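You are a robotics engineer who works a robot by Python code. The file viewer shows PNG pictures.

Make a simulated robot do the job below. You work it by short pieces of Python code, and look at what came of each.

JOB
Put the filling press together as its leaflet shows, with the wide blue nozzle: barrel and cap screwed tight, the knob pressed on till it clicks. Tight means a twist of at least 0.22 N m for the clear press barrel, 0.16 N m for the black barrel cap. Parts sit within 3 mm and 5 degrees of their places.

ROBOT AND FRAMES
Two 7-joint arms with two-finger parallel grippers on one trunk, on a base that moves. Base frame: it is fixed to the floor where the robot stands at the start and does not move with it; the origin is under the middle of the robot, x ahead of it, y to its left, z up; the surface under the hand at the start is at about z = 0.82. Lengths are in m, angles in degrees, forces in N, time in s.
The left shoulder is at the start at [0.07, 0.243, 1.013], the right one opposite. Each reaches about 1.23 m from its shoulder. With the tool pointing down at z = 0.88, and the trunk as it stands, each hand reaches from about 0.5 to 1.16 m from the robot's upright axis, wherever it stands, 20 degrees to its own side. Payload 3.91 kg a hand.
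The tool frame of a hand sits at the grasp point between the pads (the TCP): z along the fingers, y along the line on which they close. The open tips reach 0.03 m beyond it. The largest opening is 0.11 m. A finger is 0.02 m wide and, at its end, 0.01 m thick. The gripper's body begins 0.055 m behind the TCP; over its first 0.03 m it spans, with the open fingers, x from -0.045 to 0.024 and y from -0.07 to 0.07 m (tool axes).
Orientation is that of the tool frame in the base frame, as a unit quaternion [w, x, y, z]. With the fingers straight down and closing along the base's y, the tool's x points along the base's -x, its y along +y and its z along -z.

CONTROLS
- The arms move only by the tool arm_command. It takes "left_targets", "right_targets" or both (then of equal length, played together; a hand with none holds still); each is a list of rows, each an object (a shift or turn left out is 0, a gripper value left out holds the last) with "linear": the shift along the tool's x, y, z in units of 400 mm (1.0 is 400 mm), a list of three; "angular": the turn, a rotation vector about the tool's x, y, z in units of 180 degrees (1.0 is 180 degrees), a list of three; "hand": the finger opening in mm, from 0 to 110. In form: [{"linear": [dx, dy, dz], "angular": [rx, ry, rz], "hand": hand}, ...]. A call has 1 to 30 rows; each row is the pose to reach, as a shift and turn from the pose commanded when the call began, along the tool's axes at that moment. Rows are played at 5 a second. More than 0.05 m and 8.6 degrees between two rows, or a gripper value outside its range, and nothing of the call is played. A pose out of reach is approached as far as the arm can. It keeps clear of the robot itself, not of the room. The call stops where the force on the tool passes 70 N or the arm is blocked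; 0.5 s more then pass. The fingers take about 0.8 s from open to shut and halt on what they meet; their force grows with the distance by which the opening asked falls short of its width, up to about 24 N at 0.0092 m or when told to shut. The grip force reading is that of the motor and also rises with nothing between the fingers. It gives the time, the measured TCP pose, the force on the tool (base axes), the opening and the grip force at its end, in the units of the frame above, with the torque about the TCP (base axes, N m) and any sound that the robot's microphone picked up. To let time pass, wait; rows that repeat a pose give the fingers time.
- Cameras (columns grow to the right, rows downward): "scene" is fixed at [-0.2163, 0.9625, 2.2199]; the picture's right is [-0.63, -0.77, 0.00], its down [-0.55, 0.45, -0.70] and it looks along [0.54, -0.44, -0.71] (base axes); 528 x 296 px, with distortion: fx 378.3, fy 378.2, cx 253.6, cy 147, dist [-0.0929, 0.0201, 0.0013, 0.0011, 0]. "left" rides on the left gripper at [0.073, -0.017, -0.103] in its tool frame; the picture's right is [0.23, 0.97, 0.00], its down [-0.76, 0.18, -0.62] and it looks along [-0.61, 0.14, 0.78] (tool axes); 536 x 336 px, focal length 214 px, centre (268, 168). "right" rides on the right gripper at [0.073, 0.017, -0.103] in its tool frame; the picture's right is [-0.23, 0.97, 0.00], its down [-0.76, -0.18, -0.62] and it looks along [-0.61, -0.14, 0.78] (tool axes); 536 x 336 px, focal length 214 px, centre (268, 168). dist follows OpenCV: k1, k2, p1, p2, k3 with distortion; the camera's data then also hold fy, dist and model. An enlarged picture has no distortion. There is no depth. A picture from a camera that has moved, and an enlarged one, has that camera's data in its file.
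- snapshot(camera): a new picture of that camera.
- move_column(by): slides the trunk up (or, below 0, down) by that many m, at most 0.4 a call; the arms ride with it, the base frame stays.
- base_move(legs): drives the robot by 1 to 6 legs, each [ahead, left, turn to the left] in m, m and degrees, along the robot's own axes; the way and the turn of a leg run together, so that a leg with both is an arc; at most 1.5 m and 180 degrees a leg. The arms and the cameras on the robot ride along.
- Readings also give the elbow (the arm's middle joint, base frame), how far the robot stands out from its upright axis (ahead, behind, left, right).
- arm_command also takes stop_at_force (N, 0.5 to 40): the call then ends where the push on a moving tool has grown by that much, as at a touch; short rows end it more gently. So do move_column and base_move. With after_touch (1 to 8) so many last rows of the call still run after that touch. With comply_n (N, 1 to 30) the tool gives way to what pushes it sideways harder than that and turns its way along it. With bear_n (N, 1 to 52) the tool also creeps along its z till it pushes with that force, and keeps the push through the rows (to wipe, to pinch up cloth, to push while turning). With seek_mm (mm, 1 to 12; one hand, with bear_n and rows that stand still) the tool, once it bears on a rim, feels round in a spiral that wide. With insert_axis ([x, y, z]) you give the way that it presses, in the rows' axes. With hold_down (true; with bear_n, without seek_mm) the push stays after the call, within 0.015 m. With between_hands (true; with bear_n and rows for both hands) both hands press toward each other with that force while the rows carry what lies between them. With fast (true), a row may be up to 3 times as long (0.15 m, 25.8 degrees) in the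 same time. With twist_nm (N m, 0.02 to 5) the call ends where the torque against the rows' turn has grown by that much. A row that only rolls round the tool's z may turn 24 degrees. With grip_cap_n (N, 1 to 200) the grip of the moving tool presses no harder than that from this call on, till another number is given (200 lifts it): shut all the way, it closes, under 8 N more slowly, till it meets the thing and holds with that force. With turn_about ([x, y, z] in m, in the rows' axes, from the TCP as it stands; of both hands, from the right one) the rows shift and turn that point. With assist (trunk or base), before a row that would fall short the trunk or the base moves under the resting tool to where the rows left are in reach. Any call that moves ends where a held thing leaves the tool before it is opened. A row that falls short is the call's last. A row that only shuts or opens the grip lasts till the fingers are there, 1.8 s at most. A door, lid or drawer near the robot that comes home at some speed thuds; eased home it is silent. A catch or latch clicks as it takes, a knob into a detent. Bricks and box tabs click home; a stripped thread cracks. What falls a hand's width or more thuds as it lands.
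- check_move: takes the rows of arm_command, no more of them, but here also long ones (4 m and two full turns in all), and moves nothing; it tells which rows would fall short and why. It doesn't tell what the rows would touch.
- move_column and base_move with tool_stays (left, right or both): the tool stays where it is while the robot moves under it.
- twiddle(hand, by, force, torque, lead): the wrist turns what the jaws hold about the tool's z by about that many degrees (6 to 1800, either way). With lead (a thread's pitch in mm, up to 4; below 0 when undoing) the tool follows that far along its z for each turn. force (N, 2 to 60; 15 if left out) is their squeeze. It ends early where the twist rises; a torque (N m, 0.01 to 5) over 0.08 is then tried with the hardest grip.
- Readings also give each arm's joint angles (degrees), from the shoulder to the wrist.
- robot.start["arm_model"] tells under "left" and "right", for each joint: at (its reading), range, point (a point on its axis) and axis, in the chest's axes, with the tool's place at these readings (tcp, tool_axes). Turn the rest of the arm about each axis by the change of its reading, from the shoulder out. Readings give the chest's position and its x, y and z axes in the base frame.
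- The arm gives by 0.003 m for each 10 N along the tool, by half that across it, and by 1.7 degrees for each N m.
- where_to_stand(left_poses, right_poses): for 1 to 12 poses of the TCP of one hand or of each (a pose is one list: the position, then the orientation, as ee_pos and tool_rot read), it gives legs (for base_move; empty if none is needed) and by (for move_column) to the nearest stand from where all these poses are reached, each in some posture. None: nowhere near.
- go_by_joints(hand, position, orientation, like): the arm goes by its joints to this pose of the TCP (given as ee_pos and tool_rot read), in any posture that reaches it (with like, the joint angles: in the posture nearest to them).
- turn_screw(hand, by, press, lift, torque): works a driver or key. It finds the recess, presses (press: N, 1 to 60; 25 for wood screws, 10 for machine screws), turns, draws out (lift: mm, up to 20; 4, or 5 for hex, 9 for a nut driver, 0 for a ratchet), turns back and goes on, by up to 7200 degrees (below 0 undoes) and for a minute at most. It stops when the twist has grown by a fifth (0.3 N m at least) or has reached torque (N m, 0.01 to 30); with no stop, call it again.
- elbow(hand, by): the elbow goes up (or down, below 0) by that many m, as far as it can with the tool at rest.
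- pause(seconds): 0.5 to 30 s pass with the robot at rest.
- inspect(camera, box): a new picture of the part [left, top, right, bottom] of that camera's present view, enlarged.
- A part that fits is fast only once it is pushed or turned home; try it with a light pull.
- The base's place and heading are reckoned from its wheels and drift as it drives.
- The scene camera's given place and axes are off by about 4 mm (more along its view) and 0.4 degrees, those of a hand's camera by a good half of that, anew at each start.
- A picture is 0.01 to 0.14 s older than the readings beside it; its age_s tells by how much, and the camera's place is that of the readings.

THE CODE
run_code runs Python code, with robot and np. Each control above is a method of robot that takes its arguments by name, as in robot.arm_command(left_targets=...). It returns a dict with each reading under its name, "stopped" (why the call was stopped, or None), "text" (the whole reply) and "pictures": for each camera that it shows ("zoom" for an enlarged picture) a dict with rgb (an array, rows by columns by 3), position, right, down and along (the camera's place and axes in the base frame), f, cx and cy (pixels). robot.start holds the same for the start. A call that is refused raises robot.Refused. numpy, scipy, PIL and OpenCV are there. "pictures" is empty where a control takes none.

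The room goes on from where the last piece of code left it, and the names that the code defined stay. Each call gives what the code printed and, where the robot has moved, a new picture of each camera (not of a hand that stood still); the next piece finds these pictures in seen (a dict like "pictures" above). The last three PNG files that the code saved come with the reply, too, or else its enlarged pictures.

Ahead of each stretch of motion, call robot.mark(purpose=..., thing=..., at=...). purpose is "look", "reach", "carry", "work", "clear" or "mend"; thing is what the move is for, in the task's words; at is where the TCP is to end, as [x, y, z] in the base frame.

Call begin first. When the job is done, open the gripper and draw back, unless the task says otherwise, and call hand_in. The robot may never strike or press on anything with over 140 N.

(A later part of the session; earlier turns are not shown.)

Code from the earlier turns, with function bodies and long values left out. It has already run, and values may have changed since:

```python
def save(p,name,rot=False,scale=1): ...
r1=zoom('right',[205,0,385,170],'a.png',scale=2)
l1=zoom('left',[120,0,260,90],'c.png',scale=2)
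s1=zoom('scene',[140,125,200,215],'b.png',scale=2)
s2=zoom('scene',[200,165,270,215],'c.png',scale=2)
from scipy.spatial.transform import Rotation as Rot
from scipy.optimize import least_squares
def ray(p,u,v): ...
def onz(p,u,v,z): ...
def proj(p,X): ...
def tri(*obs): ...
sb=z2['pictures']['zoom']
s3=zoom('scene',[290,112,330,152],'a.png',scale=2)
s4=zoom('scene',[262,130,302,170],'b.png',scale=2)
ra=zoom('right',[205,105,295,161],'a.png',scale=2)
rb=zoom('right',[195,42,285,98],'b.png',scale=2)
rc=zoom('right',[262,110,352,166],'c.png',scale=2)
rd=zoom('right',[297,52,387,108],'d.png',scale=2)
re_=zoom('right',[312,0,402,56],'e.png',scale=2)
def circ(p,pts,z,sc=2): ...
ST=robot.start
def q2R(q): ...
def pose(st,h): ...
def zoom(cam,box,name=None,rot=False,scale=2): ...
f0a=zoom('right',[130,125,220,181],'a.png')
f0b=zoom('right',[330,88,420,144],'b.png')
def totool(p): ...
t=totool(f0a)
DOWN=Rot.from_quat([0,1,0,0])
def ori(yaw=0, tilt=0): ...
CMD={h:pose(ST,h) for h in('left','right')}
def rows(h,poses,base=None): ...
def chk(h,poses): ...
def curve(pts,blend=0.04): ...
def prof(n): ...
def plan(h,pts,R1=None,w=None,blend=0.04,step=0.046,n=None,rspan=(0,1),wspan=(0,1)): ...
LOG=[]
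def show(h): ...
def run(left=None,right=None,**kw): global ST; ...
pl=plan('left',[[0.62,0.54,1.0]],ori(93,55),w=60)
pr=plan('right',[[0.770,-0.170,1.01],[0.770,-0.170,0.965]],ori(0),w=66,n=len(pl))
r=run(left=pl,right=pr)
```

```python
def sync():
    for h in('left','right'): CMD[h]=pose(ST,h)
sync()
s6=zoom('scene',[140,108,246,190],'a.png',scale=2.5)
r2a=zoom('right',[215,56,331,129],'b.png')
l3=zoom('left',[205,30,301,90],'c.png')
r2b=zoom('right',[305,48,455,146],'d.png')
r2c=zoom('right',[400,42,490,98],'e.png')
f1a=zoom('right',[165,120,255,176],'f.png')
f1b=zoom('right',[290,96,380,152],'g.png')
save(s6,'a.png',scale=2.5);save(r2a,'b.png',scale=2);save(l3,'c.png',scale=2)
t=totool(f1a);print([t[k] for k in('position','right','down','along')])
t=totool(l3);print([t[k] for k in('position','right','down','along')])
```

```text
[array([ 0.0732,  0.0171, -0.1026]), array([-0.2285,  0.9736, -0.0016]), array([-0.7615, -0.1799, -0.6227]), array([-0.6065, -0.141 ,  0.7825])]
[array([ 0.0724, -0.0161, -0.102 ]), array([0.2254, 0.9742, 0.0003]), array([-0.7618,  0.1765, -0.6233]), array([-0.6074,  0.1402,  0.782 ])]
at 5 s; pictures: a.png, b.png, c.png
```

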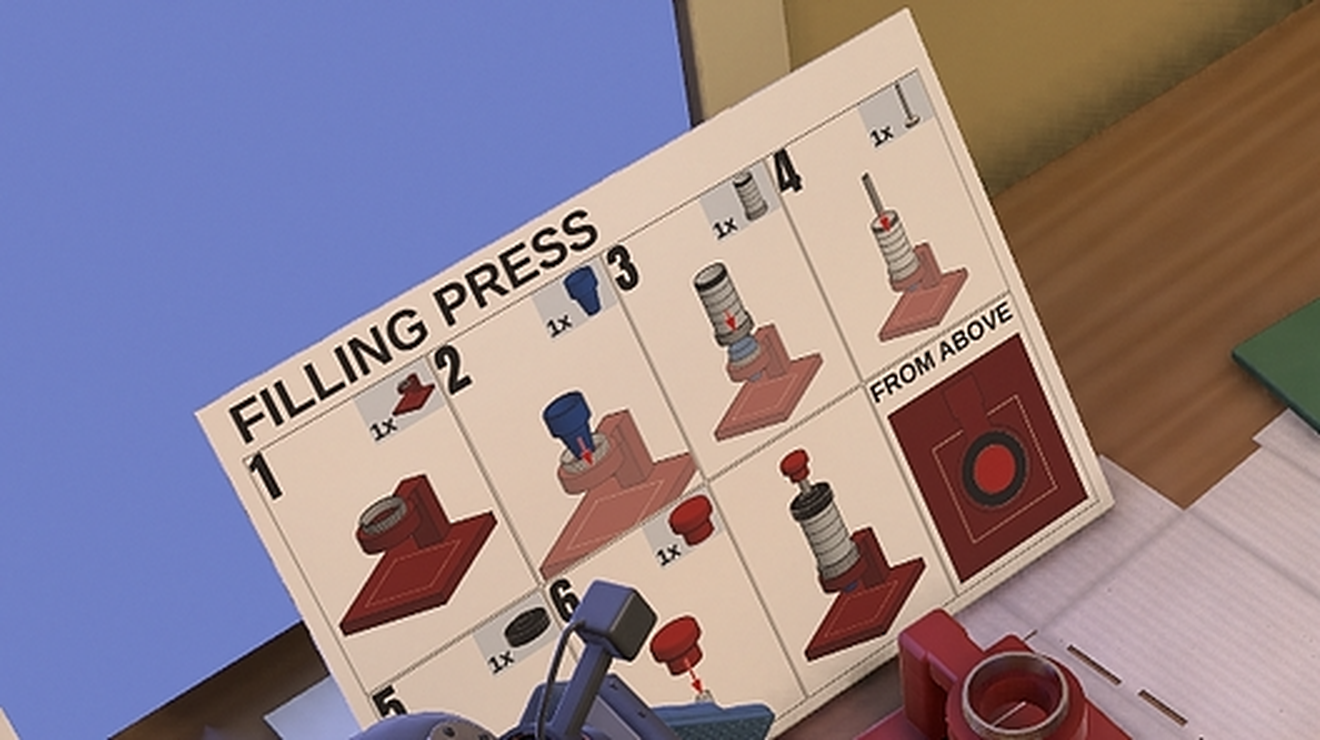

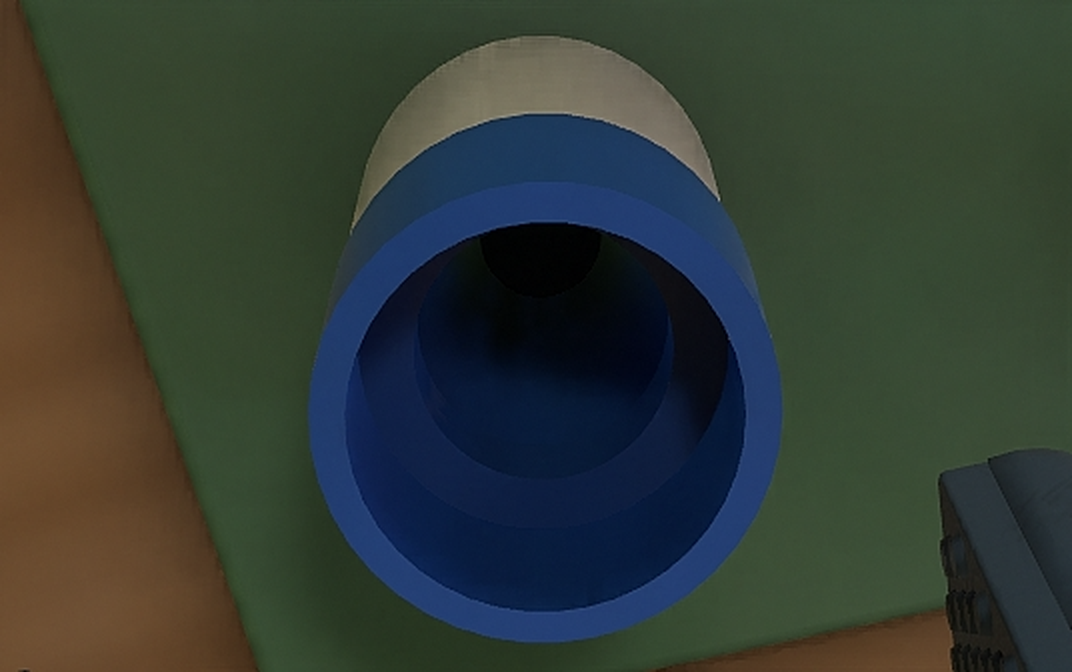

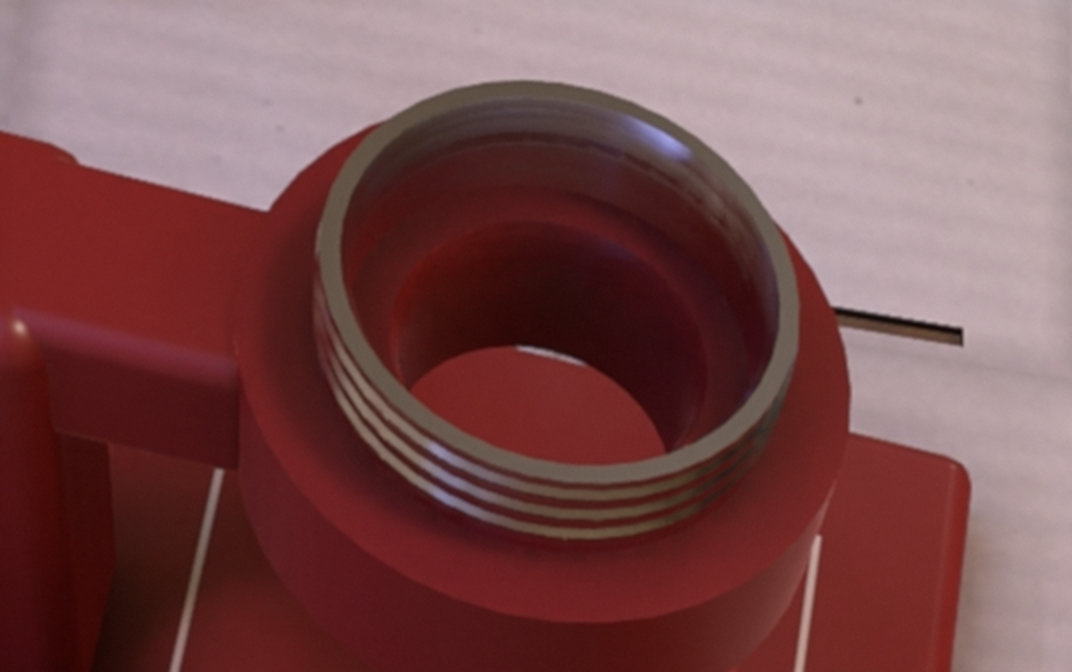

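```python
save(r2b,'a.png',scale=2);save(f1a,'b.png',scale=2);save(f1b,'c.png',scale=2)
```

```text
at 5 s; pictures: a.png, b.png, c.png
```

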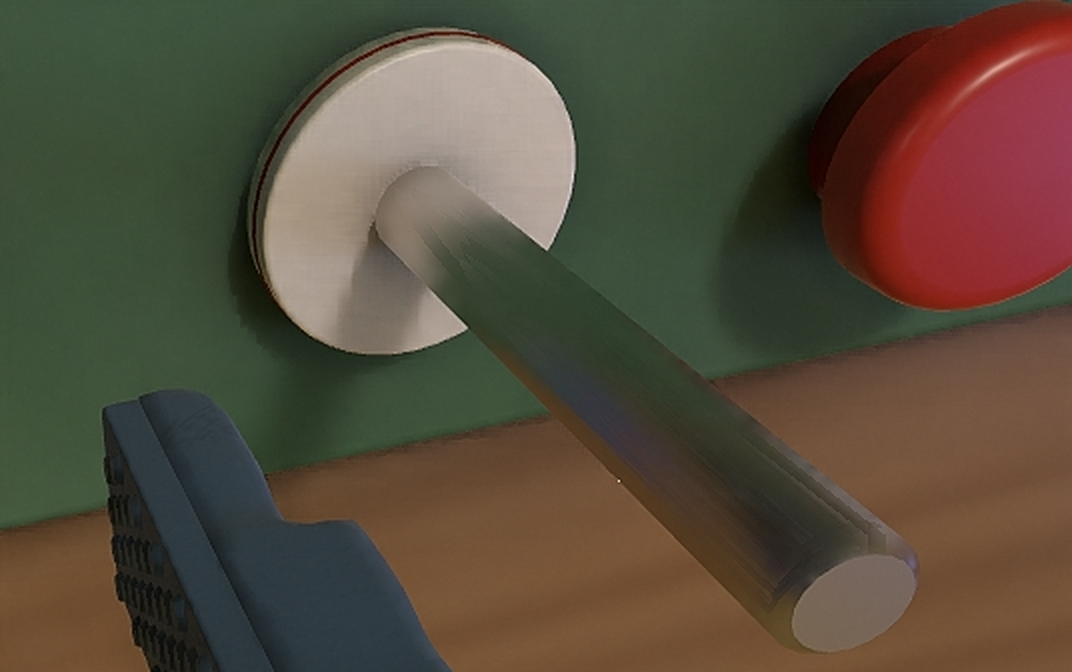

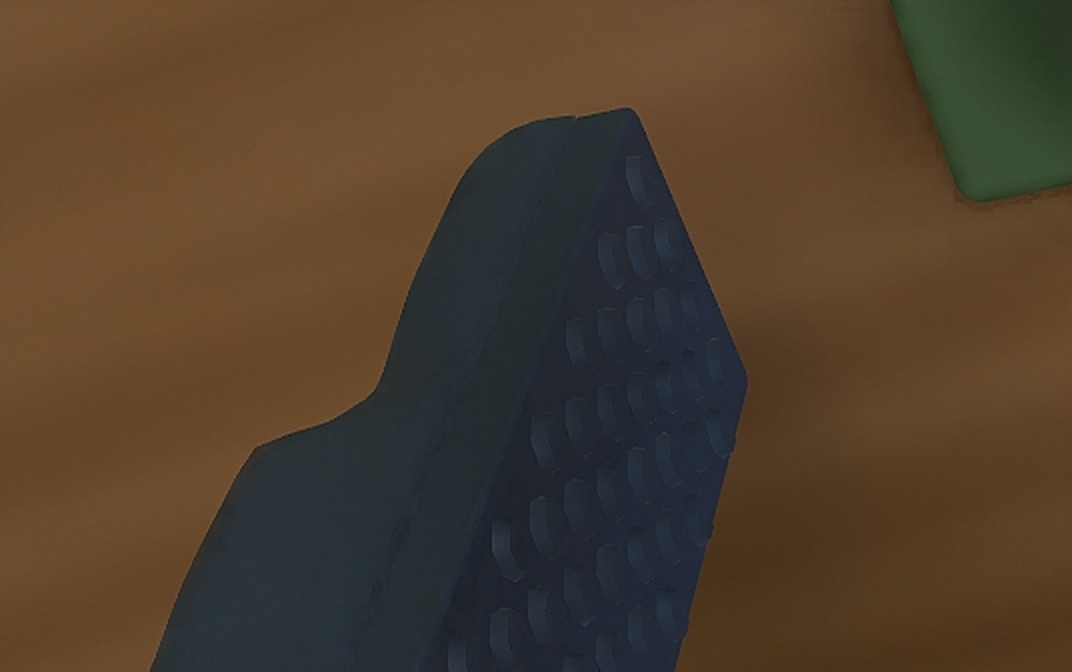

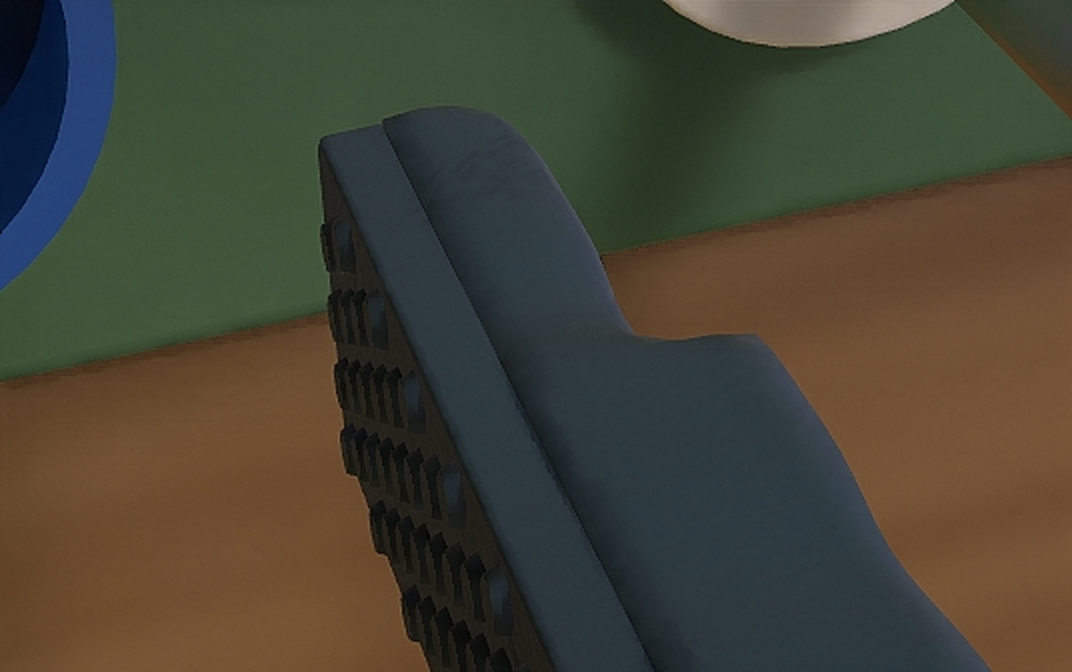

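```python
from scipy.ndimage import map_coordinates,gaussian_filter
def orth(M):
    U,_,V=np.linalg.svd(M);return U@V
MNT={'right':(np.array([0.0730,0.0171,-0.103]),orth(np.array([[-0.2278,0.9737,0],[-0.7618,-0.1783,-0.6227],[-0.6064,-0.1419,0.7824]]).T)),
     'left':(np.array([0.0730,-0.0171,-0.103]),orth(np.array([[0.2278,0.9737,0],[-0.7618,0.1783,-0.6227],[-0.6064,0.1419,0.7824]]).T))}
def tcp_of(p):
    Rc=orth(np.array([p['right'],p['down'],p['along']]).T);t,M=MNT[p['cam']]
    R=Rc@M.T;return np.array(p['position'])-R@t,R
CAL={'right':np.zeros(6),'left':np.zeros(6),'scene':np.zeros(6)}
def cal(p,c=None,tool=False):
    c=CAL[p['cam']] if c is None else c;q=dict(p)
    if p['cam']=='scene':
        Rc=Rot.from_rotvec(c[3:]).as_matrix()@orth(np.array([p['right'],p['down'],p['along']]).T);q['position']=np.array(p['position'])+c[:3]
    else:
        if '_tcp' not in p: p['_tcp']=tcp_of(p)
        P,R=(np.zeros(3),np.eye(3)) if tool else p['_tcp'];t,M=MNT[p['cam']]
        Rc=R@Rot.from_rotvec(c[3:]).as_matrix()@M;q['position']=P+R@(t+c[:3])
    q['right'],q['down'],q['along']=Rc.T;return q
def cpts(c,th): return np.c_[c[0]+c[3]*np.cos(th),c[1]+c[3]*np.sin(th),np.full(len(th),c[2])]
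def edges(p,pts,z,full=True,win=3,tool=False):
    q=cal(p,tool=tool);c=circ(q,pts,z)
    if full: th=np.linspace(0,2*np.pi,72,endpoint=False)
    else:
        a=np.unwrap([np.arctan2(*(onz(q,u/2,v/2,z)[:2]-c[:2])[::-1]) for u,v in pts]);th=np.linspace(a[0],a[-1],40)
    U=proj(q,cpts(c,th));T=proj(q,cpts(c,th+1e-3))-U;N=np.c_[T[:,1],-T[:,0]];N/=np.linalg.norm(N,axis=1)[:,None]
    im=gaussian_filter(p['rgb'].astype(float),(0.7,0.7,0));s=np.arange(-win,win+.01,0.1);out=[]
    for u,n in zip(U,N):
        if not(4<u[0]<im.shape[1]-4 and 4<u[1]<im.shape[0]-4): continue
        f=lambda d:np.stack([map_coordinates(im[...,k],[u[1]+n[1]*(s+d)-.5,u[0]+n[0]*(s+d)-.5],order=1) for k in range(3)],1)
        g=np.linalg.norm(f(.6)-f(-.6),axis=1);i=g.argmax()
        if 0<i<len(s)-1 and g[i]>3: out.append(u+n*s[i])
    return np.array(out)
def cres(q,E,c):
    # pixel distance of edge points from a level circle
    D=np.array(q['along'])+np.outer((E[:,0]-q['cx'])/q['f'],q['right'])+np.outer((E[:,1]-q['cy'])/q['f'],q['down'])
    X=q['position']+D*((c[2]-q['position'][2])/D[:,2])[:,None]
    th=np.arctan2(X[:,1]-c[1],X[:,0]-c[0]);U=proj(q,cpts(c,th));T=proj(q,cpts(c,th+1e-4))-U
    N=np.c_[T[:,1],-T[:,0]];N/=np.linalg.norm(N,axis=1)[:,None]
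    return ((E-U)*N).sum(1)
OBS=[];AX={};CI={};FING=[]
def add(p,axis,name,pts,z,full=True,tool=False,raw=False,win=3):
    E=np.array(pts)/2 if raw else edges(p,pts,z,full,win,tool);c=circ(cal(p,tool=tool),E,z,1)
    AX.setdefault(axis,c[:2]);CI.setdefault((axis,name),c[2:]);OBS.append((p,axis,name,E,tool))
    print(axis,name,len(E),c,'rms',round(float(np.sqrt(np.mean(cres(cal(p,tool=tool),E,c)**2))),2))
FP=np.array([0.0098,0.0008,0.03])
def solve(verbose=True):
    global FP
    ak=list(AX);ck=list(CI);cams=list(CAL)
    x0=np.r_[np.concatenate([CAL[k] for k in cams]),FP,np.concatenate([AX[k] for k in ak]),np.concatenate([CI[k] for k in ck])]
    def un(x):
        C={k:x[6*i:6*i+6] for i,k in enumerate(cams)};o=21
        A={k:x[o+2*i:o+2*i+2] for i,k in enumerate(ak)};o+=2*len(ak)
        return C,x[18:21],A,{k:x[o+2*i:o+2*i+2] for i,k in enumerate(ck)}
    def res(x,parts=False):
        C,F,A,K=un(x);r=[]
        for p,a,n,E,tool in OBS:
            e=cres(cal(p,C[p['cam']],tool),E,np.r_[A[a],K[(a,n)]])
            r.append(e if parts else np.sign(e)*np.sqrt(2*(np.sqrt(1+(e/0.7)**2)-1))*np.sqrt(8/max(len(E),8)))
        for p,sx,sy,uv in FING:
            w=p['st'][p['cam']+'_width'];r.append((proj(cal(p,C[p['cam']],True),[sx*F[0],sy*(w/2+F[1]),F[2]])-np.array(uv)/2)/(1 if parts else 1.5))
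        if parts: return r
        for k in cams: r.append(C[k]/(np.r_[[0.005]*3,[0.007]*3] if k=='scene' else np.r_[[0.003]*3,[0.004]*3]))
        r.append((F-[0.01,0.0008,0.03])/[0.0005,0.0005,0.0007]);r.append((x[21:]-x0[21:])/0.1)
        return np.concatenate(r)
    s=least_squares(res,x0,x_scale=0.001);C,F,A,K=un(s.x);CAL.update(C);AX.update(A);CI.update(K);FP=F
    sd=un(np.sqrt(np.diag(np.linalg.inv(s.jac.T@s.jac))))
    for k in cams: print(k,np.round(C[k][:3]*1000,2),np.round(np.degrees(C[k][3:]),2),'sd',np.round(sd[0][k][:3]*1000,2))
    print('finger',F,'cost',round(s.cost,1))
    for (a,n) in ck:
        if verbose is True or a in verbose: print(a,n,A[a],K[(a,n)],'sd',np.round(np.r_[sd[2][a],sd[3][(a,n)]]*1000,2))
    print('rms',[round(float(np.sqrt(np.mean(e**2))),1) for e in res(s.x,True)])
for p in (s1,s2,s3,s4,sb): p['cam']='scene'
add(ra,'noz','top',[(277,450),(310,378),(400,346),(490,375),(547,468),(510,547),(425,576),(330,546)],0.886)
add(ra,'noz','low',[(315,325),(360,289),(415,279),(480,294),(530,333),(553,375)],0.864,False)
add(ra,'hold','base',[(335,252),(380,197),(440,181),(500,198),(548,243),(564,295)],0.826,False)
add(r2a,'noz','top',[(309,412),(370,255),(545,182),(720,255),(782,410),(715,573),(545,642),(375,573)],0.886)
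add(r2a,'noz','low',[(355,228),(430,144),(545,113),(650,138),(718,200)],0.864,False)
add(r2a,'hold','base',[(368,165),(430,72),(540,36),(650,72),(710,165)],0.826,False)
add(rc,'plu','tip',[(277,620),(312,591),(347,618),(312,647)],0.952)
add(r2b,'plu','tip',[(792,622),(820,574),(880,554),(915,583),(890,630),(830,652)],0.952)
add(l1,'neck','top',[(224,60),(245,160),(320,255),(430,297),(505,262)],0.912,False)
add(l3,'neck','top',[(317,250),(345,160),(420,102),(525,80),(650,109),(750,188),(798,300)],0.912,False)
add(s2,'neck','top',[(427,235),(450,195),(500,183),(545,197),(567,235)],0.912,False,win=2)
add(s3,'noz','top',[(365,140),(385,111),(428,101),(470,113),(488,145)],0.886,False,win=2)
add(s3,'plu','tip',[(215,83),(229,74),(243,83),(229,92)],0.952,raw=True)
FING+=[(f0a,1,-1,(689,126)),(f0a,-1,-1,(827,388)),(f0b,1,1,(273,141)),(f0b,-1,1,(268,468)),(f1a,1,-1,(633,106)),(f1a,-1,-1,(749,379)),(f1b,1,1,(317,139))]
solve()
P,R=tcp_of(r2a);print(P,np.degrees((Rot.from_matrix(R)*DOWN.inv()).as_rotvec()))
```

```text
noz top 72 [ 0.7685 -0.17    0.886   0.0222] rms 0.44
noz low 40 [ 0.7684 -0.1699  0.864   0.0223] rms 0.4
hold base 40 [ 0.7685 -0.1696  0.826   0.0213] rms 0.19
noz top 71 [ 0.768  -0.1672  0.886   0.0226] rms 0.34
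noz low 40 [ 0.7678 -0.167   0.864   0.0226] rms 0.31
hold base 40 [ 0.7678 -0.167   0.826   0.0215] rms 0.17
plu tip 72 [ 0.7838 -0.0805  0.952   0.0049] rms 0.29
plu tip 71 [ 0.7845 -0.0747  0.952   0.0051] rms 0.46
neck top 39 [0.6457 0.3813 0.912  0.0263] rms 0.34
neck top 38 [0.647  0.3818 0.912  0.026 ] rms 0.43
neck top 37 [0.6582 0.3695 0.912  0.0259] rms 0.51
noz top 40 [ 0.7806 -0.1927  0.886   0.022 ] rms 0.19
plu tip 4 [ 0.7963 -0.1041  0.952   0.0048] rms 0.06
right [-1.95 -2.14  1.12] [-0.22 -0.13 -0.22] sd [0.36 0.14 0.88]
left [0.47 1.05 0.42] [-0.08 -0.02 -0.04] sd [1.68 1.69 2.54]
scene [-2.43 -1.71 -4.26] [0.14 0.28 0.46] sd [4.18 3.6  4.35]
finger [0.0098 0.0011 0.0299] cost 17.1
noz top [ 0.7677 -0.1679] [0.8919 0.0218] sd [0.43 0.12 1.07 0.08]
noz low [ 0.7677 -0.1679] [0.8698 0.0218] sd [0.43 0.12 1.05 0.19]
hold base [ 0.7683 -0.1676] [0.8318 0.0209] sd [0.44 0.16 1.08 0.16]
plu tip [ 0.7818 -0.0803] [0.9575 0.0048] sd [0.4  0.18 0.89 0.04]
neck top [0.6453 0.384 ] [0.9149 0.0257] sd [1.53 2.22 3.66 0.33]
rms [0.5, 0.4, 0.2, 0.4, 0.5, 0.2, 0.3, 0.5, 0.4, 0.4, 0.5, 0.3, 0.5, 0.7, 0.1, 0.3, 0.4, 0.4, 0.4, 0.3]
[ 0.7692 -0.1726  0.9665] [-0.2503 -0.0177  0.0732]
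at 5 s; pictures: none, as the robot has not moved
```

```python
add(l3,'neck','seat',[(392,320),(420,258),(470,228),(530,220),(600,235),(670,290),(705,380)],0.903,raw=True)
add(l1,'neck','seat',[(302,75),(322,12),(330,163),(400,226),(450,233)],0.903,raw=True)
add(l3,'neck','in',[(342,250),(370,165),(440,115),(530,98),(640,125),(735,200),(779,300),(760,385),(680,447),(580,464),(470,435),(380,355)],0.915,raw=True)
add(l3,'neck','sh',[(237,345),(280,450),(400,565),(590,621),(740,587),(830,490),(849,400),(820,285),(330,155),(275,205)],0.905,raw=True)
solve(('neck',))
print('plate',tri((cal(l3),968/2,470/2),(cal(s2),738/2,377/2)))
print('slot',tri((cal(l3),962/2,336/2),(cal(s2),808/2,346/2)))
```

```text
neck seat 7 [0.6456 0.3826 0.903  0.0175] rms 0.63
neck seat 5 [0.6447 0.384  0.903  0.0179] rms 0.26
neck in 12 [0.6452 0.3839 0.915  0.0232] rms 0.75
neck sh 10 [0.645  0.3848 0.905  0.0337] rms 1.2
right [-1.94 -2.14  1.08] [-0.22 -0.13 -0.22] sd [0.36 0.14 0.88]
left [ 0.23  0.15 -0.02] [-0.21  0.04 -0.22] sd [1.6  1.62 2.53]
scene [-2.34 -2.08 -4.17] [0.15 0.28 0.46] sd [4.17 3.57 4.35]
finger [0.0098 0.0012 0.0299] cost 34.1
neck top [0.6453 0.3839] [0.9146 0.0259] sd [1.51 2.2  3.6  0.32]
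neck seat [0.6453 0.3839] [0.9043 0.0175] sd [1.51 2.2  3.73 0.24]
neck in [0.6453 0.3839] [0.9149 0.0233] sd [1.51 2.2  3.63 0.31]
neck sh [0.6453 0.3839] [0.9039 0.0339] sd [1.51 2.2  3.74 0.45]
rms [0.5, 0.4, 0.2, 0.4, 0.5, 0.2, 0.3, 0.5, 0.4, 0.5, 0.5, 0.3, 0.5, 0.9, 0.7, 0.7, 1.3, 0.7, 0.1, 0.3, 0.4, 0.4, 0.4, 0.3]
plate (array([0.5855, 0.3172, 0.8332]), [0.0007, 0.0007])
slot (array([0.5881, 0.2801, 0.8197]), [0.0005, 0.0005])
at 5 s; pictures: none, as the robot has not moved
```

```python
def true_pose(h):
    p=robot.snapshot(camera=h)['pictures'][h];p['cam']=h;P,R=tcp_of(p);return P,Rot.from_matrix(R)
def sync(hs=('left','right')):
    for h in hs: CMD[h]=true_pose(h)
def tp(h='right'):
    P,R=true_pose(h);print(h,'true',P,'z-axis lean deg',np.round(np.degrees(R.as_matrix()[:2,2]),2),'yaw',round(float(np.degrees(np.arctan2(-R.as_matrix()[1,0],-R.as_matrix()[0,0]))),1));return P,R
def grip(h,w,**kw): return run(**{h:[(CMD[h][0],CMD[h][1],w)]},**kw)
def look(cam,X,half,name,minw=90):
    if cam=='scene':
        b=dict(robot.start['pictures']['scene']);b['cam']='scene'
    else:
        b=robot.snapshot(camera=cam)['pictures'][cam];b['cam']=cam
    q=cal(b);X=np.atleast_2d(X);U=np.vstack([proj(q,cpts(np.r_[x,half],np.linspace(0,6.28,24))) for x in X])
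    H,W=b['rgb'].shape[:2];lo,hi=U.min(0),U.max(0);c=(lo+hi)/2;w=min(max(hi[0]-lo[0],(hi[1]-lo[1])*W/H,minw),W);h=w*H/W
    x0=np.clip(c[0]-w/2,0,W-w);y0=np.clip(c[1]-h/2,0,H-h)
    return zoom(cam,[x0,y0,x0+w,y0+h],name)
sync()
G=[0.7677,-0.1679,0.9125]
robot.mark(purpose='reach',thing='wide blue nozzle',at=G)
run(right=plan('right',[G],ori(0),step=0.02))
P,R=tp()
if np.linalg.norm(P-G)<0.002: grip('right',0)
P,R=tp()
r3=look('right',[[0.7677,-0.168,0.892],[0.7677,-0.168,0.85]],0.027,'a.png')
```

```text
right pos [ 0.7678 -0.167   0.9116] err mm [ 0.1  0.9 -0.9] rot err [ 0.34  0.11 -0.46] F [-0.1, -0.4, -0.3] T [0.03, 0.0, 0.01] w 0.0648 g 0.0 q [96.5, 43.5, -88.2, 103.9, -83.9, 94.4, -118.8]
t 5.8 stopped: None {"right joints allow a turn about the tool's z of": [290.0, -50.0]}
right true [ 0.7674 -0.1673  0.9103] z-axis lean deg [-0.16  0.27] yaw -0.4
right true [ 0.7674 -0.1673  0.9103] z-axis lean deg [-0.16  0.27] yaw -0.4
at 6 s; pictures: scene, right, a.png
```

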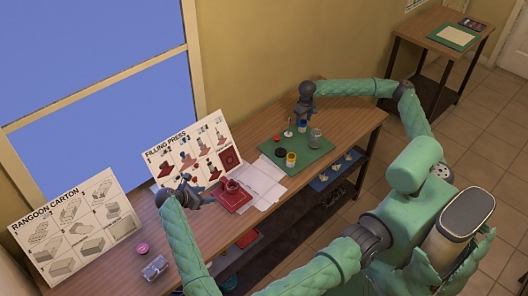

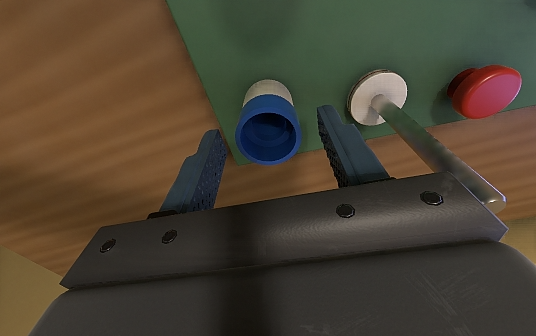

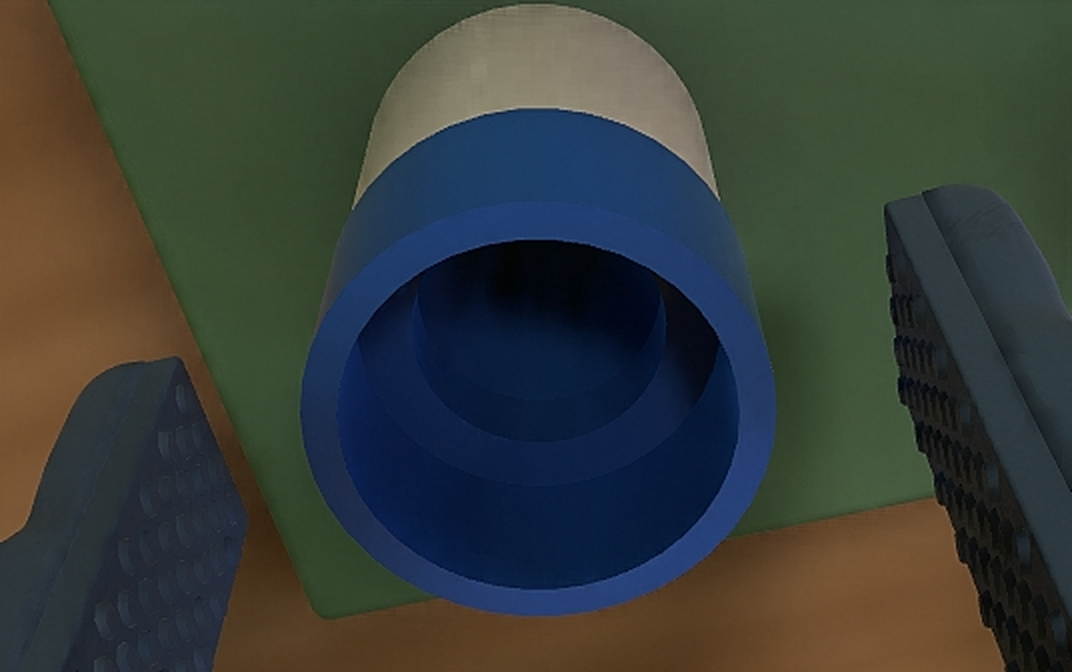

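```python
add(r3,'noz','top',[(301,410),(365,268),(538,201),(710,268),(776,410),(708,553),(538,616),(368,553)],0.892)
add(r3,'noz','low',[(355,206),(430,136),(538,108),(645,135),(718,200)],0.870,False)
add(r3,'hold','base',[(378,110),(435,35),(535,3),(635,33),(697,110)],0.832,False)
solve(('noz','hold','plu'))
```

```text
noz top 70 [ 0.7665 -0.1676  0.892   0.0215] rms 0.37
noz low 40 [ 0.767  -0.1676  0.87    0.0218] rms 0.5
hold base 32 [ 0.7675 -0.1674  0.832   0.0208] rms 0.15
right [-2.35 -2.52  0.66] [-0.29  0.09 -0.39] sd [0.36 0.11 0.88]
left [ 0.77  0.77 -0.02] [-0.24  0.04 -0.22] sd [1.59 1.61 2.53]
scene [-1.31 -4.09 -3.1 ] [0.3  0.26 0.4 ] sd [4.16 3.54 4.33]
finger [0.0098 0.0012 0.0299] cost 59.9
noz top [ 0.7686 -0.168 ] [0.8887 0.0221] sd [0.4  0.11 0.98 0.06]
noz low [ 0.7686 -0.168 ] [0.8669 0.0223] sd [0.4  0.11 1.   0.16]
hold base [ 0.7686 -0.1677] [0.829  0.0212] sd [0.43 0.13 1.04 0.14]
plu tip [ 0.7822 -0.0797] [0.9567 0.0049] sd [0.4  0.17 0.89 0.05]
rms [0.6, 0.5, 0.3, 0.7, 0.6, 0.2, 1.7, 0.6, 0.4, 0.6, 0.5, 0.4, 0.3, 0.9, 0.8, 0.7, 1.3, 0.6, 0.7, 0.3, 1.5, 0.6, 1.2, 0.8, 0.9, 0.3, 0.8]
at 6 s; pictures: none, as the robot has not moved
```

```python
VE={};FS={'right':0.0,'left':0.0,'scene':0.0}
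def vkey(p): return (p['cam'],)+tuple(np.round(p['position'],4))+tuple(np.round(p['along'],3))
cal0=cal
def cal(p,c=None,tool=False,ve=None,fs=None):
    q=cal0(p,c,tool);q['f']=p['f']*(1+(FS[p['cam']] if fs is None else fs))
    if not tool and p['cam']!='scene' and ve is not None:
        Rv=Rot.from_rotvec(ve[3:]).as_matrix();P=p['_tcp'][0]
        q['position']=P+ve[:3]+Rv@(q['position']-P)
        for k in('right','down','along'): q[k]=Rv@q[k]
    return q
PRI=[]
def solve(verbose=True,sp=0.0005,sr=0.002,sf=1e-5,rms=True):
    global FP
    ak=list(AX);ck=list(CI);cams=list(CAL)
    for o in OBS: o[0]['_k']=vkey(o[0])
    vk=list(dict.fromkeys(o[0]['_k'] for o in OBS if o[0]['cam']!='scene' and not o[4]))
    x0=np.r_[np.concatenate([CAL[k] for k in cams]),FP,0,0,0,np.zeros(6*len(vk)),np.concatenate([AX[k] for k in ak]),np.concatenate([CI[k] for k in ck])];n0=24+6*len(vk)
    def un(x):
        C={k:x[6*i:6*i+6] for i,k in enumerate(cams)};V={k:x[24+6*i:30+6*i] for i,k in enumerate(vk)};o=n0
        A={k:x[o+2*i:o+2*i+2] for i,k in enumerate(ak)};o+=2*len(ak)
        return C,x[18:21],A,{k:x[o+2*i:o+2*i+2] for i,k in enumerate(ck)},V,dict(zip(cams,x[21:24]))
    cache={}
    def res(x,parts=False):
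        C,F,A,K,V,S=un(x);r=[]
        for i,(p,a,n,E,tool) in enumerate(OBS):
            v=V.get(p['_k']);key=(i,C[p['cam']].tobytes(),None if v is None else v.tobytes(),S[p['cam']],A[a].tobytes(),K[(a,n)].tobytes())
            if key not in cache: cache[key]=cres(cal(p,C[p['cam']],tool,v,S[p['cam']]),E,np.r_[A[a],K[(a,n)]])
            e=cache[key]
            r.append(e if parts else np.sign(e)*np.sqrt(2*(np.sqrt(1+(e/0.7)**2)-1))*np.sqrt(8/max(len(E),8)))
        for i,(p,sx,sy,uv) in enumerate(FING):
            key=('f',i,C[p['cam']].tobytes(),S[p['cam']],F.tobytes());w=p['st'][p['cam']+'_width']
            if key not in cache: cache[key]=proj(cal(p,C[p['cam']],True,None,S[p['cam']]),[sx*F[0],sy*(w/2+F[1]),F[2]])-np.array(uv)/2
            r.append(cache[key]/(1 if parts else 1.0))
        if parts: return r
        for k in cams: r.append(C[k]/(np.r_[[0.005]*3,[0.007]*3] if k=='scene' else np.r_[[0.003]*3,[0.004]*3]))
        for k in vk: r.append(V[k]/np.r_[[sp]*3,[sr]*3])
        for f in PRI: r.append(np.atleast_1d(f(A,K)))
        r.append(x[21:24]/sf);r.append((F-[0.01,0.0008,0.03])/[0.0005,0.0005,0.0005]);r.append((x[n0:]-x0[n0:])/0.1)
        return np.concatenate(r)
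    s=least_squares(res,x0,x_scale=0.001,max_nfev=15);C,F,A,K,V,S=un(s.x);CAL.update(C);AX.update(A);CI.update(K);VE.update(V);FS.update(S);FP=F
    sd=un(np.sqrt(np.diag(np.linalg.inv(s.jac.T@s.jac))))
    for k in cams: print(k,np.round(C[k][:3]*1000,2),np.round(np.degrees(C[k][3:]),2),'sd',np.round(sd[0][k][:3]*1000,2),'f',round(S[k],4))
    print('finger',F,'cost',round(s.cost,1))
    for k in vk: print('  view',k[0],np.array(k[1:4]),np.round(V[k][:3]*1000,1),np.round(np.degrees(V[k][3:]),2))
    for (a,n) in ck:
        if verbose is True or a in verbose: print(a,n,A[a],K[(a,n)],'sd',np.round(np.r_[sd[2][a],sd[3][(a,n)]]*1000,2))
    if rms: print('rms',[round(float(np.sqrt(np.mean(e**2))),1) for e in res(s.x,True)])
solve(('noz','hold','plu'),1e-5,1e-5,0.02)
solve(('noz','hold','plu'),0.0006,1e-5)
solve(('noz','hold','plu'),0.0006,0.002)
```

```text
right [-3.2  -2.92  2.5 ] [-0.37 -0.06 -0.37] sd [0.31 0.12 0.73] f -0.0127
left [0.02 1.27 0.33] [-0.24  0.01 -0.22] sd [1.72 2.1  2.56] f -0.0079
scene [-1.23  0.44 -1.42] [0.17 0.34 0.39] sd [4.4  4.53 4.67] f 0.0048
finger [0.0098 0.0011 0.03  ] cost 50.5
  view right [ 0.5616 -0.0636  1.2454] [0. 0. 0.] [ 0. -0.  0.]
  view right [ 0.6961 -0.1551  1.0694] [-0. -0. -0.] [-0.  0.  0.]
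  view left [0.5993 0.4985 1.2458] [ 0.  0. -0.] [ 0. -0.  0.]
  view left [0.6335 0.5828 1.1218] [-0.  0.  0.] [-0.  0. -0.]
  view right [ 0.6948 -0.1502  1.0136] [0. 0. 0.] [ 0. -0.  0.]
noz top [ 0.7687 -0.168 ] [0.8886 0.0221] sd [0.31 0.09 0.79 0.06]
noz low [ 0.7687 -0.168 ] [0.8668 0.0224] sd [0.31 0.09 0.81 0.16]
hold base [ 0.7687 -0.1675] [0.8288 0.0213] sd [0.35 0.11 0.87 0.15]
plu tip [ 0.7827 -0.0794] [0.9561 0.0049] sd [0.32 0.16 0.7  0.04]
rms [0.6, 0.4, 0.2, 0.6, 0.8, 0.3, 0.6, 0.5, 0.4, 0.5, 0.5, 0.3, 0.2, 0.9, 0.7, 0.7, 1.3, 0.8, 0.5, 0.3, 1.0, 0.3, 0.7, 0.7, 0.6, 0.3, 0.6]
right [-2.3 -1.6  0.9] [-0.07  0.02 -0.11] sd [0.38 0.31 0.68] f 0.0
left [0.21 0.25 0.16] [-0.22  0.04 -0.2 ] sd [1.67 1.67 2.54] f -0.0
scene [-0.79 -1.54 -4.14] [0.18 0.3  0.39] sd [4.26 3.62 4.37] f 0.0
finger [0.0098 0.0012 0.0299] cost 36.5
  view right [ 0.5616 -0.0636  1.2454] [ 0.2  0.7 -0. ] [ 0.  0. -0.]
  view right [ 0.6961 -0.1551  1.0694] [-0.1 -0.3 -0.5] [-0. -0.  0.]
  view left [0.5993 0.4985 1.2458] [ 0.   0.  -0.2] [ 0. -0.  0.]
  view left [0.6335 0.5828 1.1218] [-0.   0.1  0.1] [-0.  0.  0.]
  view right [ 0.6948 -0.1502  1.0136] [-0.  -0.5  0.6] [-0.  0.  0.]
noz top [ 0.7677 -0.1683] [0.8906 0.0218] sd [0.6  0.41 1.01 0.09]
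noz low [ 0.7677 -0.1683] [0.8688 0.0219] sd [0.6  0.41 1.07 0.17]
hold base [ 0.7681 -0.1682] [0.8307 0.021 ] sd [0.66 0.45 1.16 0.15]
plu tip [ 0.7821 -0.0804] [0.9565 0.0048] sd [0.57 0.39 0.84 0.04]
rms [0.5, 0.4, 0.2, 0.4, 0.4, 0.2, 0.3, 0.5, 0.4, 0.5, 0.5, 0.3, 0.4, 0.9, 0.7, 0.7, 1.3, 0.3, 0.5, 0.2, 0.5, 0.2, 0.2, 0.4, 0.2, 0.5, 0.1]
right [-2.31 -1.46  0.92] [-0.02  0.02 -0.09] sd [0.41 0.35 0.69] f 0.0
left [0.26 0.23 0.14] [-0.21  0.04 -0.19] sd [1.7  1.7  2.55] f -0.0
scene [-0.93 -2.04 -4.21] [0.2  0.28 0.38] sd [4.29 3.69 4.38] f 0.0
finger [0.0098 0.0012 0.0299] cost 35.5
  view right [ 0.5616 -0.0636  1.2454] [0.1 0.6 0. ] [0.08 0.01 0.02]
  view right [ 0.6961 -0.1551  1.0694] [-0.2 -0.2 -0.4] [-0.06 -0.01  0.  ]
  view left [0.5993 0.4985 1.2458] [ 0.   0.  -0.2] [ 0.02 -0.02  0.  ]
  view left [0.6335 0.5828 1.1218] [-0.   0.1  0.2] [-0.04  0.05  0.  ]
  view right [ 0.6948 -0.1502  1.0136] [-0.  -0.5  0.5] [-0.01  0.02  0.  ]
noz top [ 0.7678 -0.1683] [0.8903 0.0219] sd [0.63 0.43 1.11 0.11]
noz low [ 0.7678 -0.1683] [0.8684 0.022 ] sd [0.63 0.43 1.19 0.17]
hold base [ 0.7683 -0.1683] [0.83   0.0211] sd [0.72 0.48 1.38 0.16]
plu tip [ 0.782  -0.0803] [0.9565 0.0048] sd [0.58 0.4  0.84 0.04]
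rms [0.5, 0.4, 0.2, 0.4, 0.4, 0.2, 0.3, 0.5, 0.4, 0.5, 0.5, 0.3, 0.4, 0.9, 0.7, 0.7, 1.3, 0.3, 0.5, 0.2, 0.5, 0.3, 0.2, 0.3, 0.2, 0.5, 0.1]
at 6 s; pictures: none, as the robot has not moved
```

```python
def true_pose(h):
    p=robot.snapshot(camera=h)['pictures'][h];p['cam']=h;P,R=tcp_of(p);P2,R2=pose(ST,h)
    return (P+P2)/2,Rot.concatenate([Rot.from_matrix(R),R2]).mean()
r=grip('right',0)
tp()
r4=zoom('right',[190,75,350,175],'a.png')
```

```text
right pos [ 0.7685 -0.1672  0.912 ] err mm [ 0.8  0.7 -0.5] rot err [0.11 0.34 0.11] F [-0.3, 0.0, 1.4] T [-0.04, -0.02, -0.01] w 0.0426 g 24.0 q [96.6, 43.3, -88.2, 103.8, -83.9, 94.7, -119.3]
t 6.9 stopped: None {'left_mean force': [-0.07, 0.05, 0.18], 'right_mean force': [0.11, -0.13, 0.77], "right joints allow a turn about the tool's z of": [290.0, -50.0]}
right true [ 0.7683 -0.167   0.9121] z-axis lean deg [-0.31  0.05] yaw 0.1
at 7 s; pictures: scene, right, a.png
```

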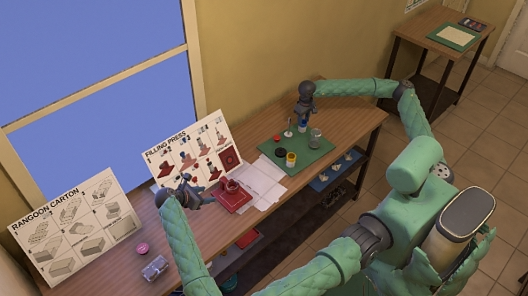

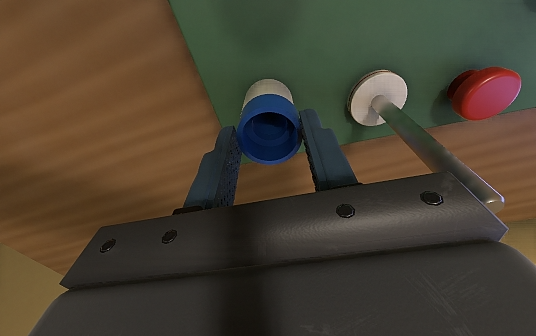

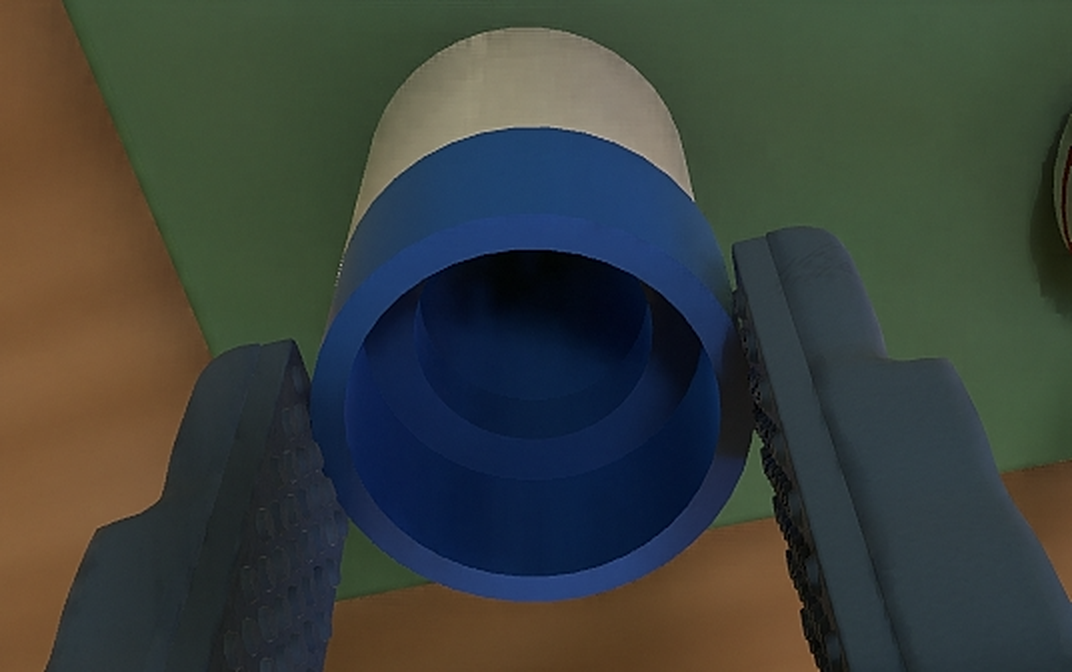

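```python
T=[0.6453,0.3835,1.010]
robot.mark(purpose='carry',thing='wide blue nozzle',at=[0.6453,0.3835,0.948])
P0=CMD['right'][0]
pr=plan('right',[[P0[0],P0[1],1.075],[T[0],T[1],1.075],T],ori(0),blend=[0.07,0.06],step=0.042);print(len(pr))
r=run(right=pr)
P,R=tp()
r5=look('right',[[0.6453,0.384,0.905],P-[0,0,0.021]],0.03,'a.png')
l4=look('left',[[0.6453,0.384,0.905],P-[0,0,0.021]],0.035,'b.png')
```

```text
21
right pos [0.647  0.3827 1.0108] err mm [ 1.7 -0.8  0.8] rot err [0.11 0.34 0.11] F [0.1, 0.3, 0.0] T [-0.01, 0.02, 0.02] w 0.0426 g 23.7 q [106.0, -9.2, -86.3, 76.7, -75.0, 94.2, -93.0]
t 11.6 stopped: None {"right joints allow a turn about the tool's z of": [280.0, -80.0]}
right true [0.6462 0.383  1.0108] z-axis lean deg [-0.31  0.06] yaw 0.1
at 12 s; pictures: scene, right, a.png, b.png
```

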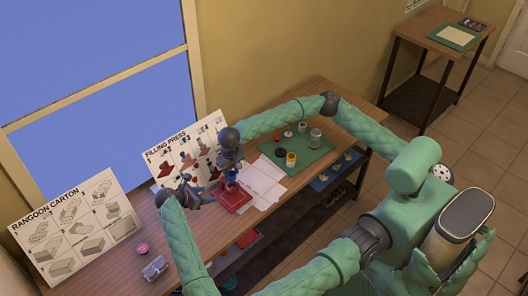

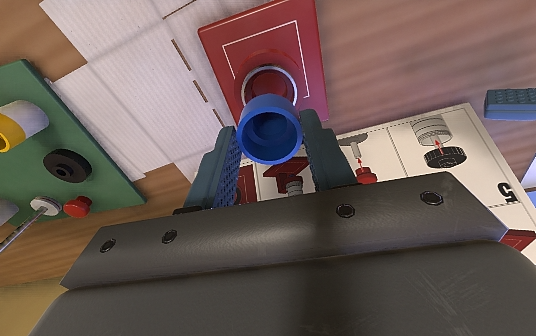

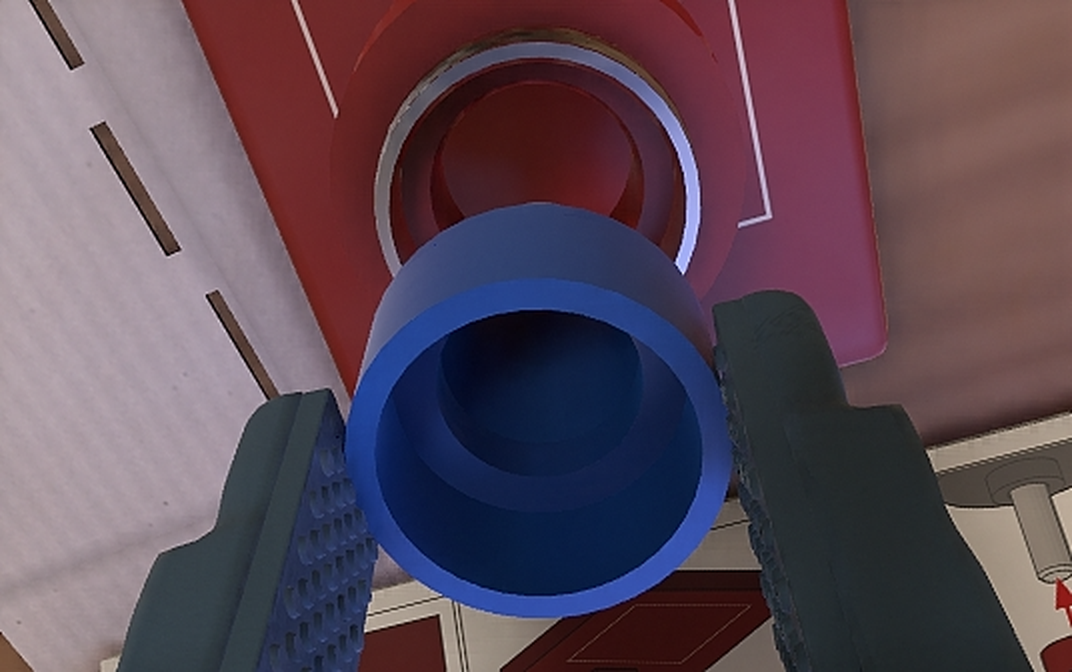

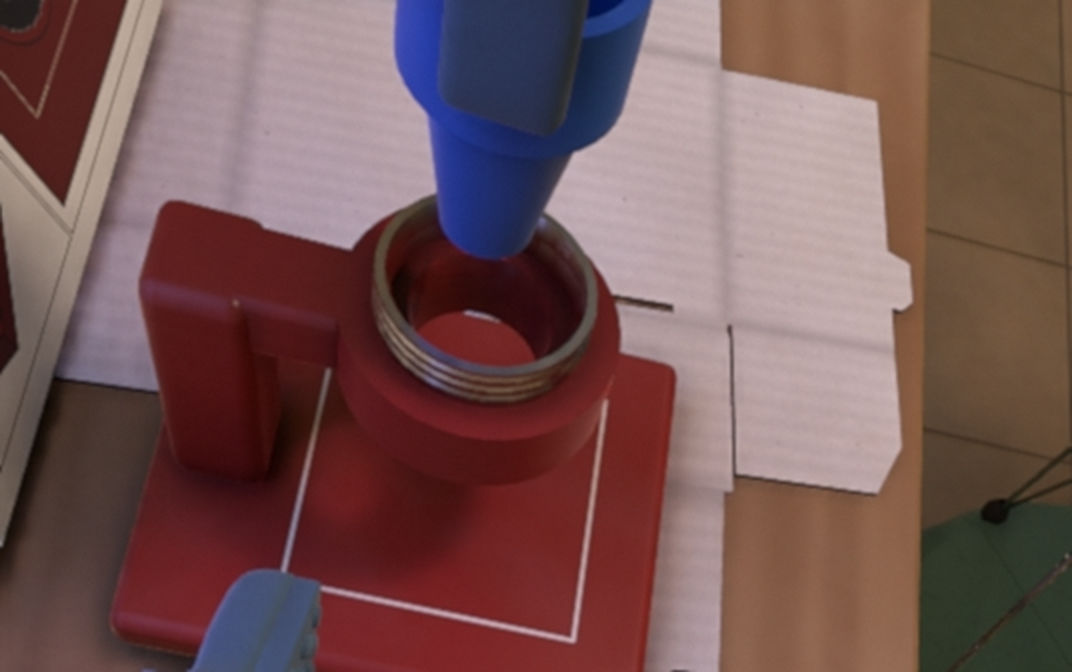

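```python
add(r5,'nozT','top',[(346,452),(402,332),(538,279),(676,332),(732,452),(676,567),(538,617),(402,567)],0.021,tool=True)
add(r5,'nozT','low',[(385,297),(440,233),(538,202),(635,232),(692,295)],0.043,False,tool=True)
add(r5,'neck','in',[(400,258),(389,200),(430,104),(537,58),(645,104),(686,200),(676,255)],0.915,False,win=2)
PRI.append(lambda A,K:[(K[('nozT','top')][1]-K[('noz','top')][1])/2e-5,(K[('nozT','low')][1]-K[('noz','low')][1])/2e-5,A['nozT'][1]/0.0003])
FING+=[(r4,1,-1,(295,338)),(r4,1,1,(731,244))]
solve(('nozT','neck'))
print(ST['right_elbow'],tcp_of(r5)[0])
r5c=zoom('right',[0,135,130,235],'a.png')
l4b=zoom('left',[60,0,190,100],'b.png')
r5d=zoom('right',[330,105,480,200],'c.png',rot=True)
```

```text
nozT top 72 [-0.0006  0.0001  0.021   0.0219] rms 0.69
nozT low 40 [-0.0006  0.0003  0.043   0.0218] rms 0.5
neck in 40 [0.6444 0.3839 0.915  0.0236] rms 0.2
right [-2.55 -1.54  1.33] [-0.03  0.02 -0.1 ] sd [0.36 0.32 0.63] f 0.0
left [ 0.85  0.9  -2.24] [-0.21  0.08 -0.16] sd [1.27 1.2  1.45] f -0.0
scene [-0.31 -4.26 -4.79] [0.21 0.32 0.45] sd [4.18 2.89 4.34] f 0.0
finger [0.0097 0.001  0.0299] cost 43.3
  view right [ 0.5616 -0.0636  1.2454] [0.1 0.5 0. ] [0.1  0.01 0.03]
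  view right [ 0.6961 -0.1551  1.0694] [-0.2 -0.1 -0.4] [-0.07 -0.02  0.01]
  view left [0.5993 0.4985 1.2458] [-0.1 -0.1 -0.1] [ 0.   -0.   -0.01]
  view left [0.6335 0.5828 1.1218] [-0.1  0.2  0.1] [-0.03  0.06 -0.01]
  view right [ 0.6948 -0.1502  1.0136] [ 0.  -0.5  0.5] [-0.02  0.01 -0.  ]
  view right [0.5728 0.4002 1.1141] [ 0.2  0.1 -0. ] [ 0.01 -0.02 -0.  ]
neck top [0.6444 0.3841] [0.9156 0.026 ] sd [0.63 0.59 1.48 0.21]
neck seat [0.6444 0.3841] [0.9052 0.0176] sd [0.63 0.59 1.54 0.16]
neck in [0.6444 0.3841] [0.9158 0.0234] sd [0.63 0.59 1.49 0.18]
neck sh [0.6444 0.3841] [0.9047 0.0341] sd [0.63 0.59 1.55 0.26]
nozT top [-0.0008  0.0001] [0.0213 0.0219] sd [0.43 0.12 0.88 0.1 ]
nozT low [-0.0008  0.0001] [0.043  0.0219] sd [0.43 0.12 1.14 0.15]
rms [0.5, 0.4, 0.2, 0.4, 0.4, 0.2, 0.3, 0.5, 0.4, 0.5, 0.6, 0.3, 0.3, 0.9, 0.7, 0.7, 1.3, 0.3, 0.6, 0.2, 0.7, 0.6, 0.2, 0.5, 0.2, 0.2, 0.4, 0.5, 0.4, 0.5, 0.8, 0.4]
[0.5741, -0.1187, 1.1618] [0.6453 0.3833 1.0107]
at 12 s; pictures: a.png, b.png, c.png
```

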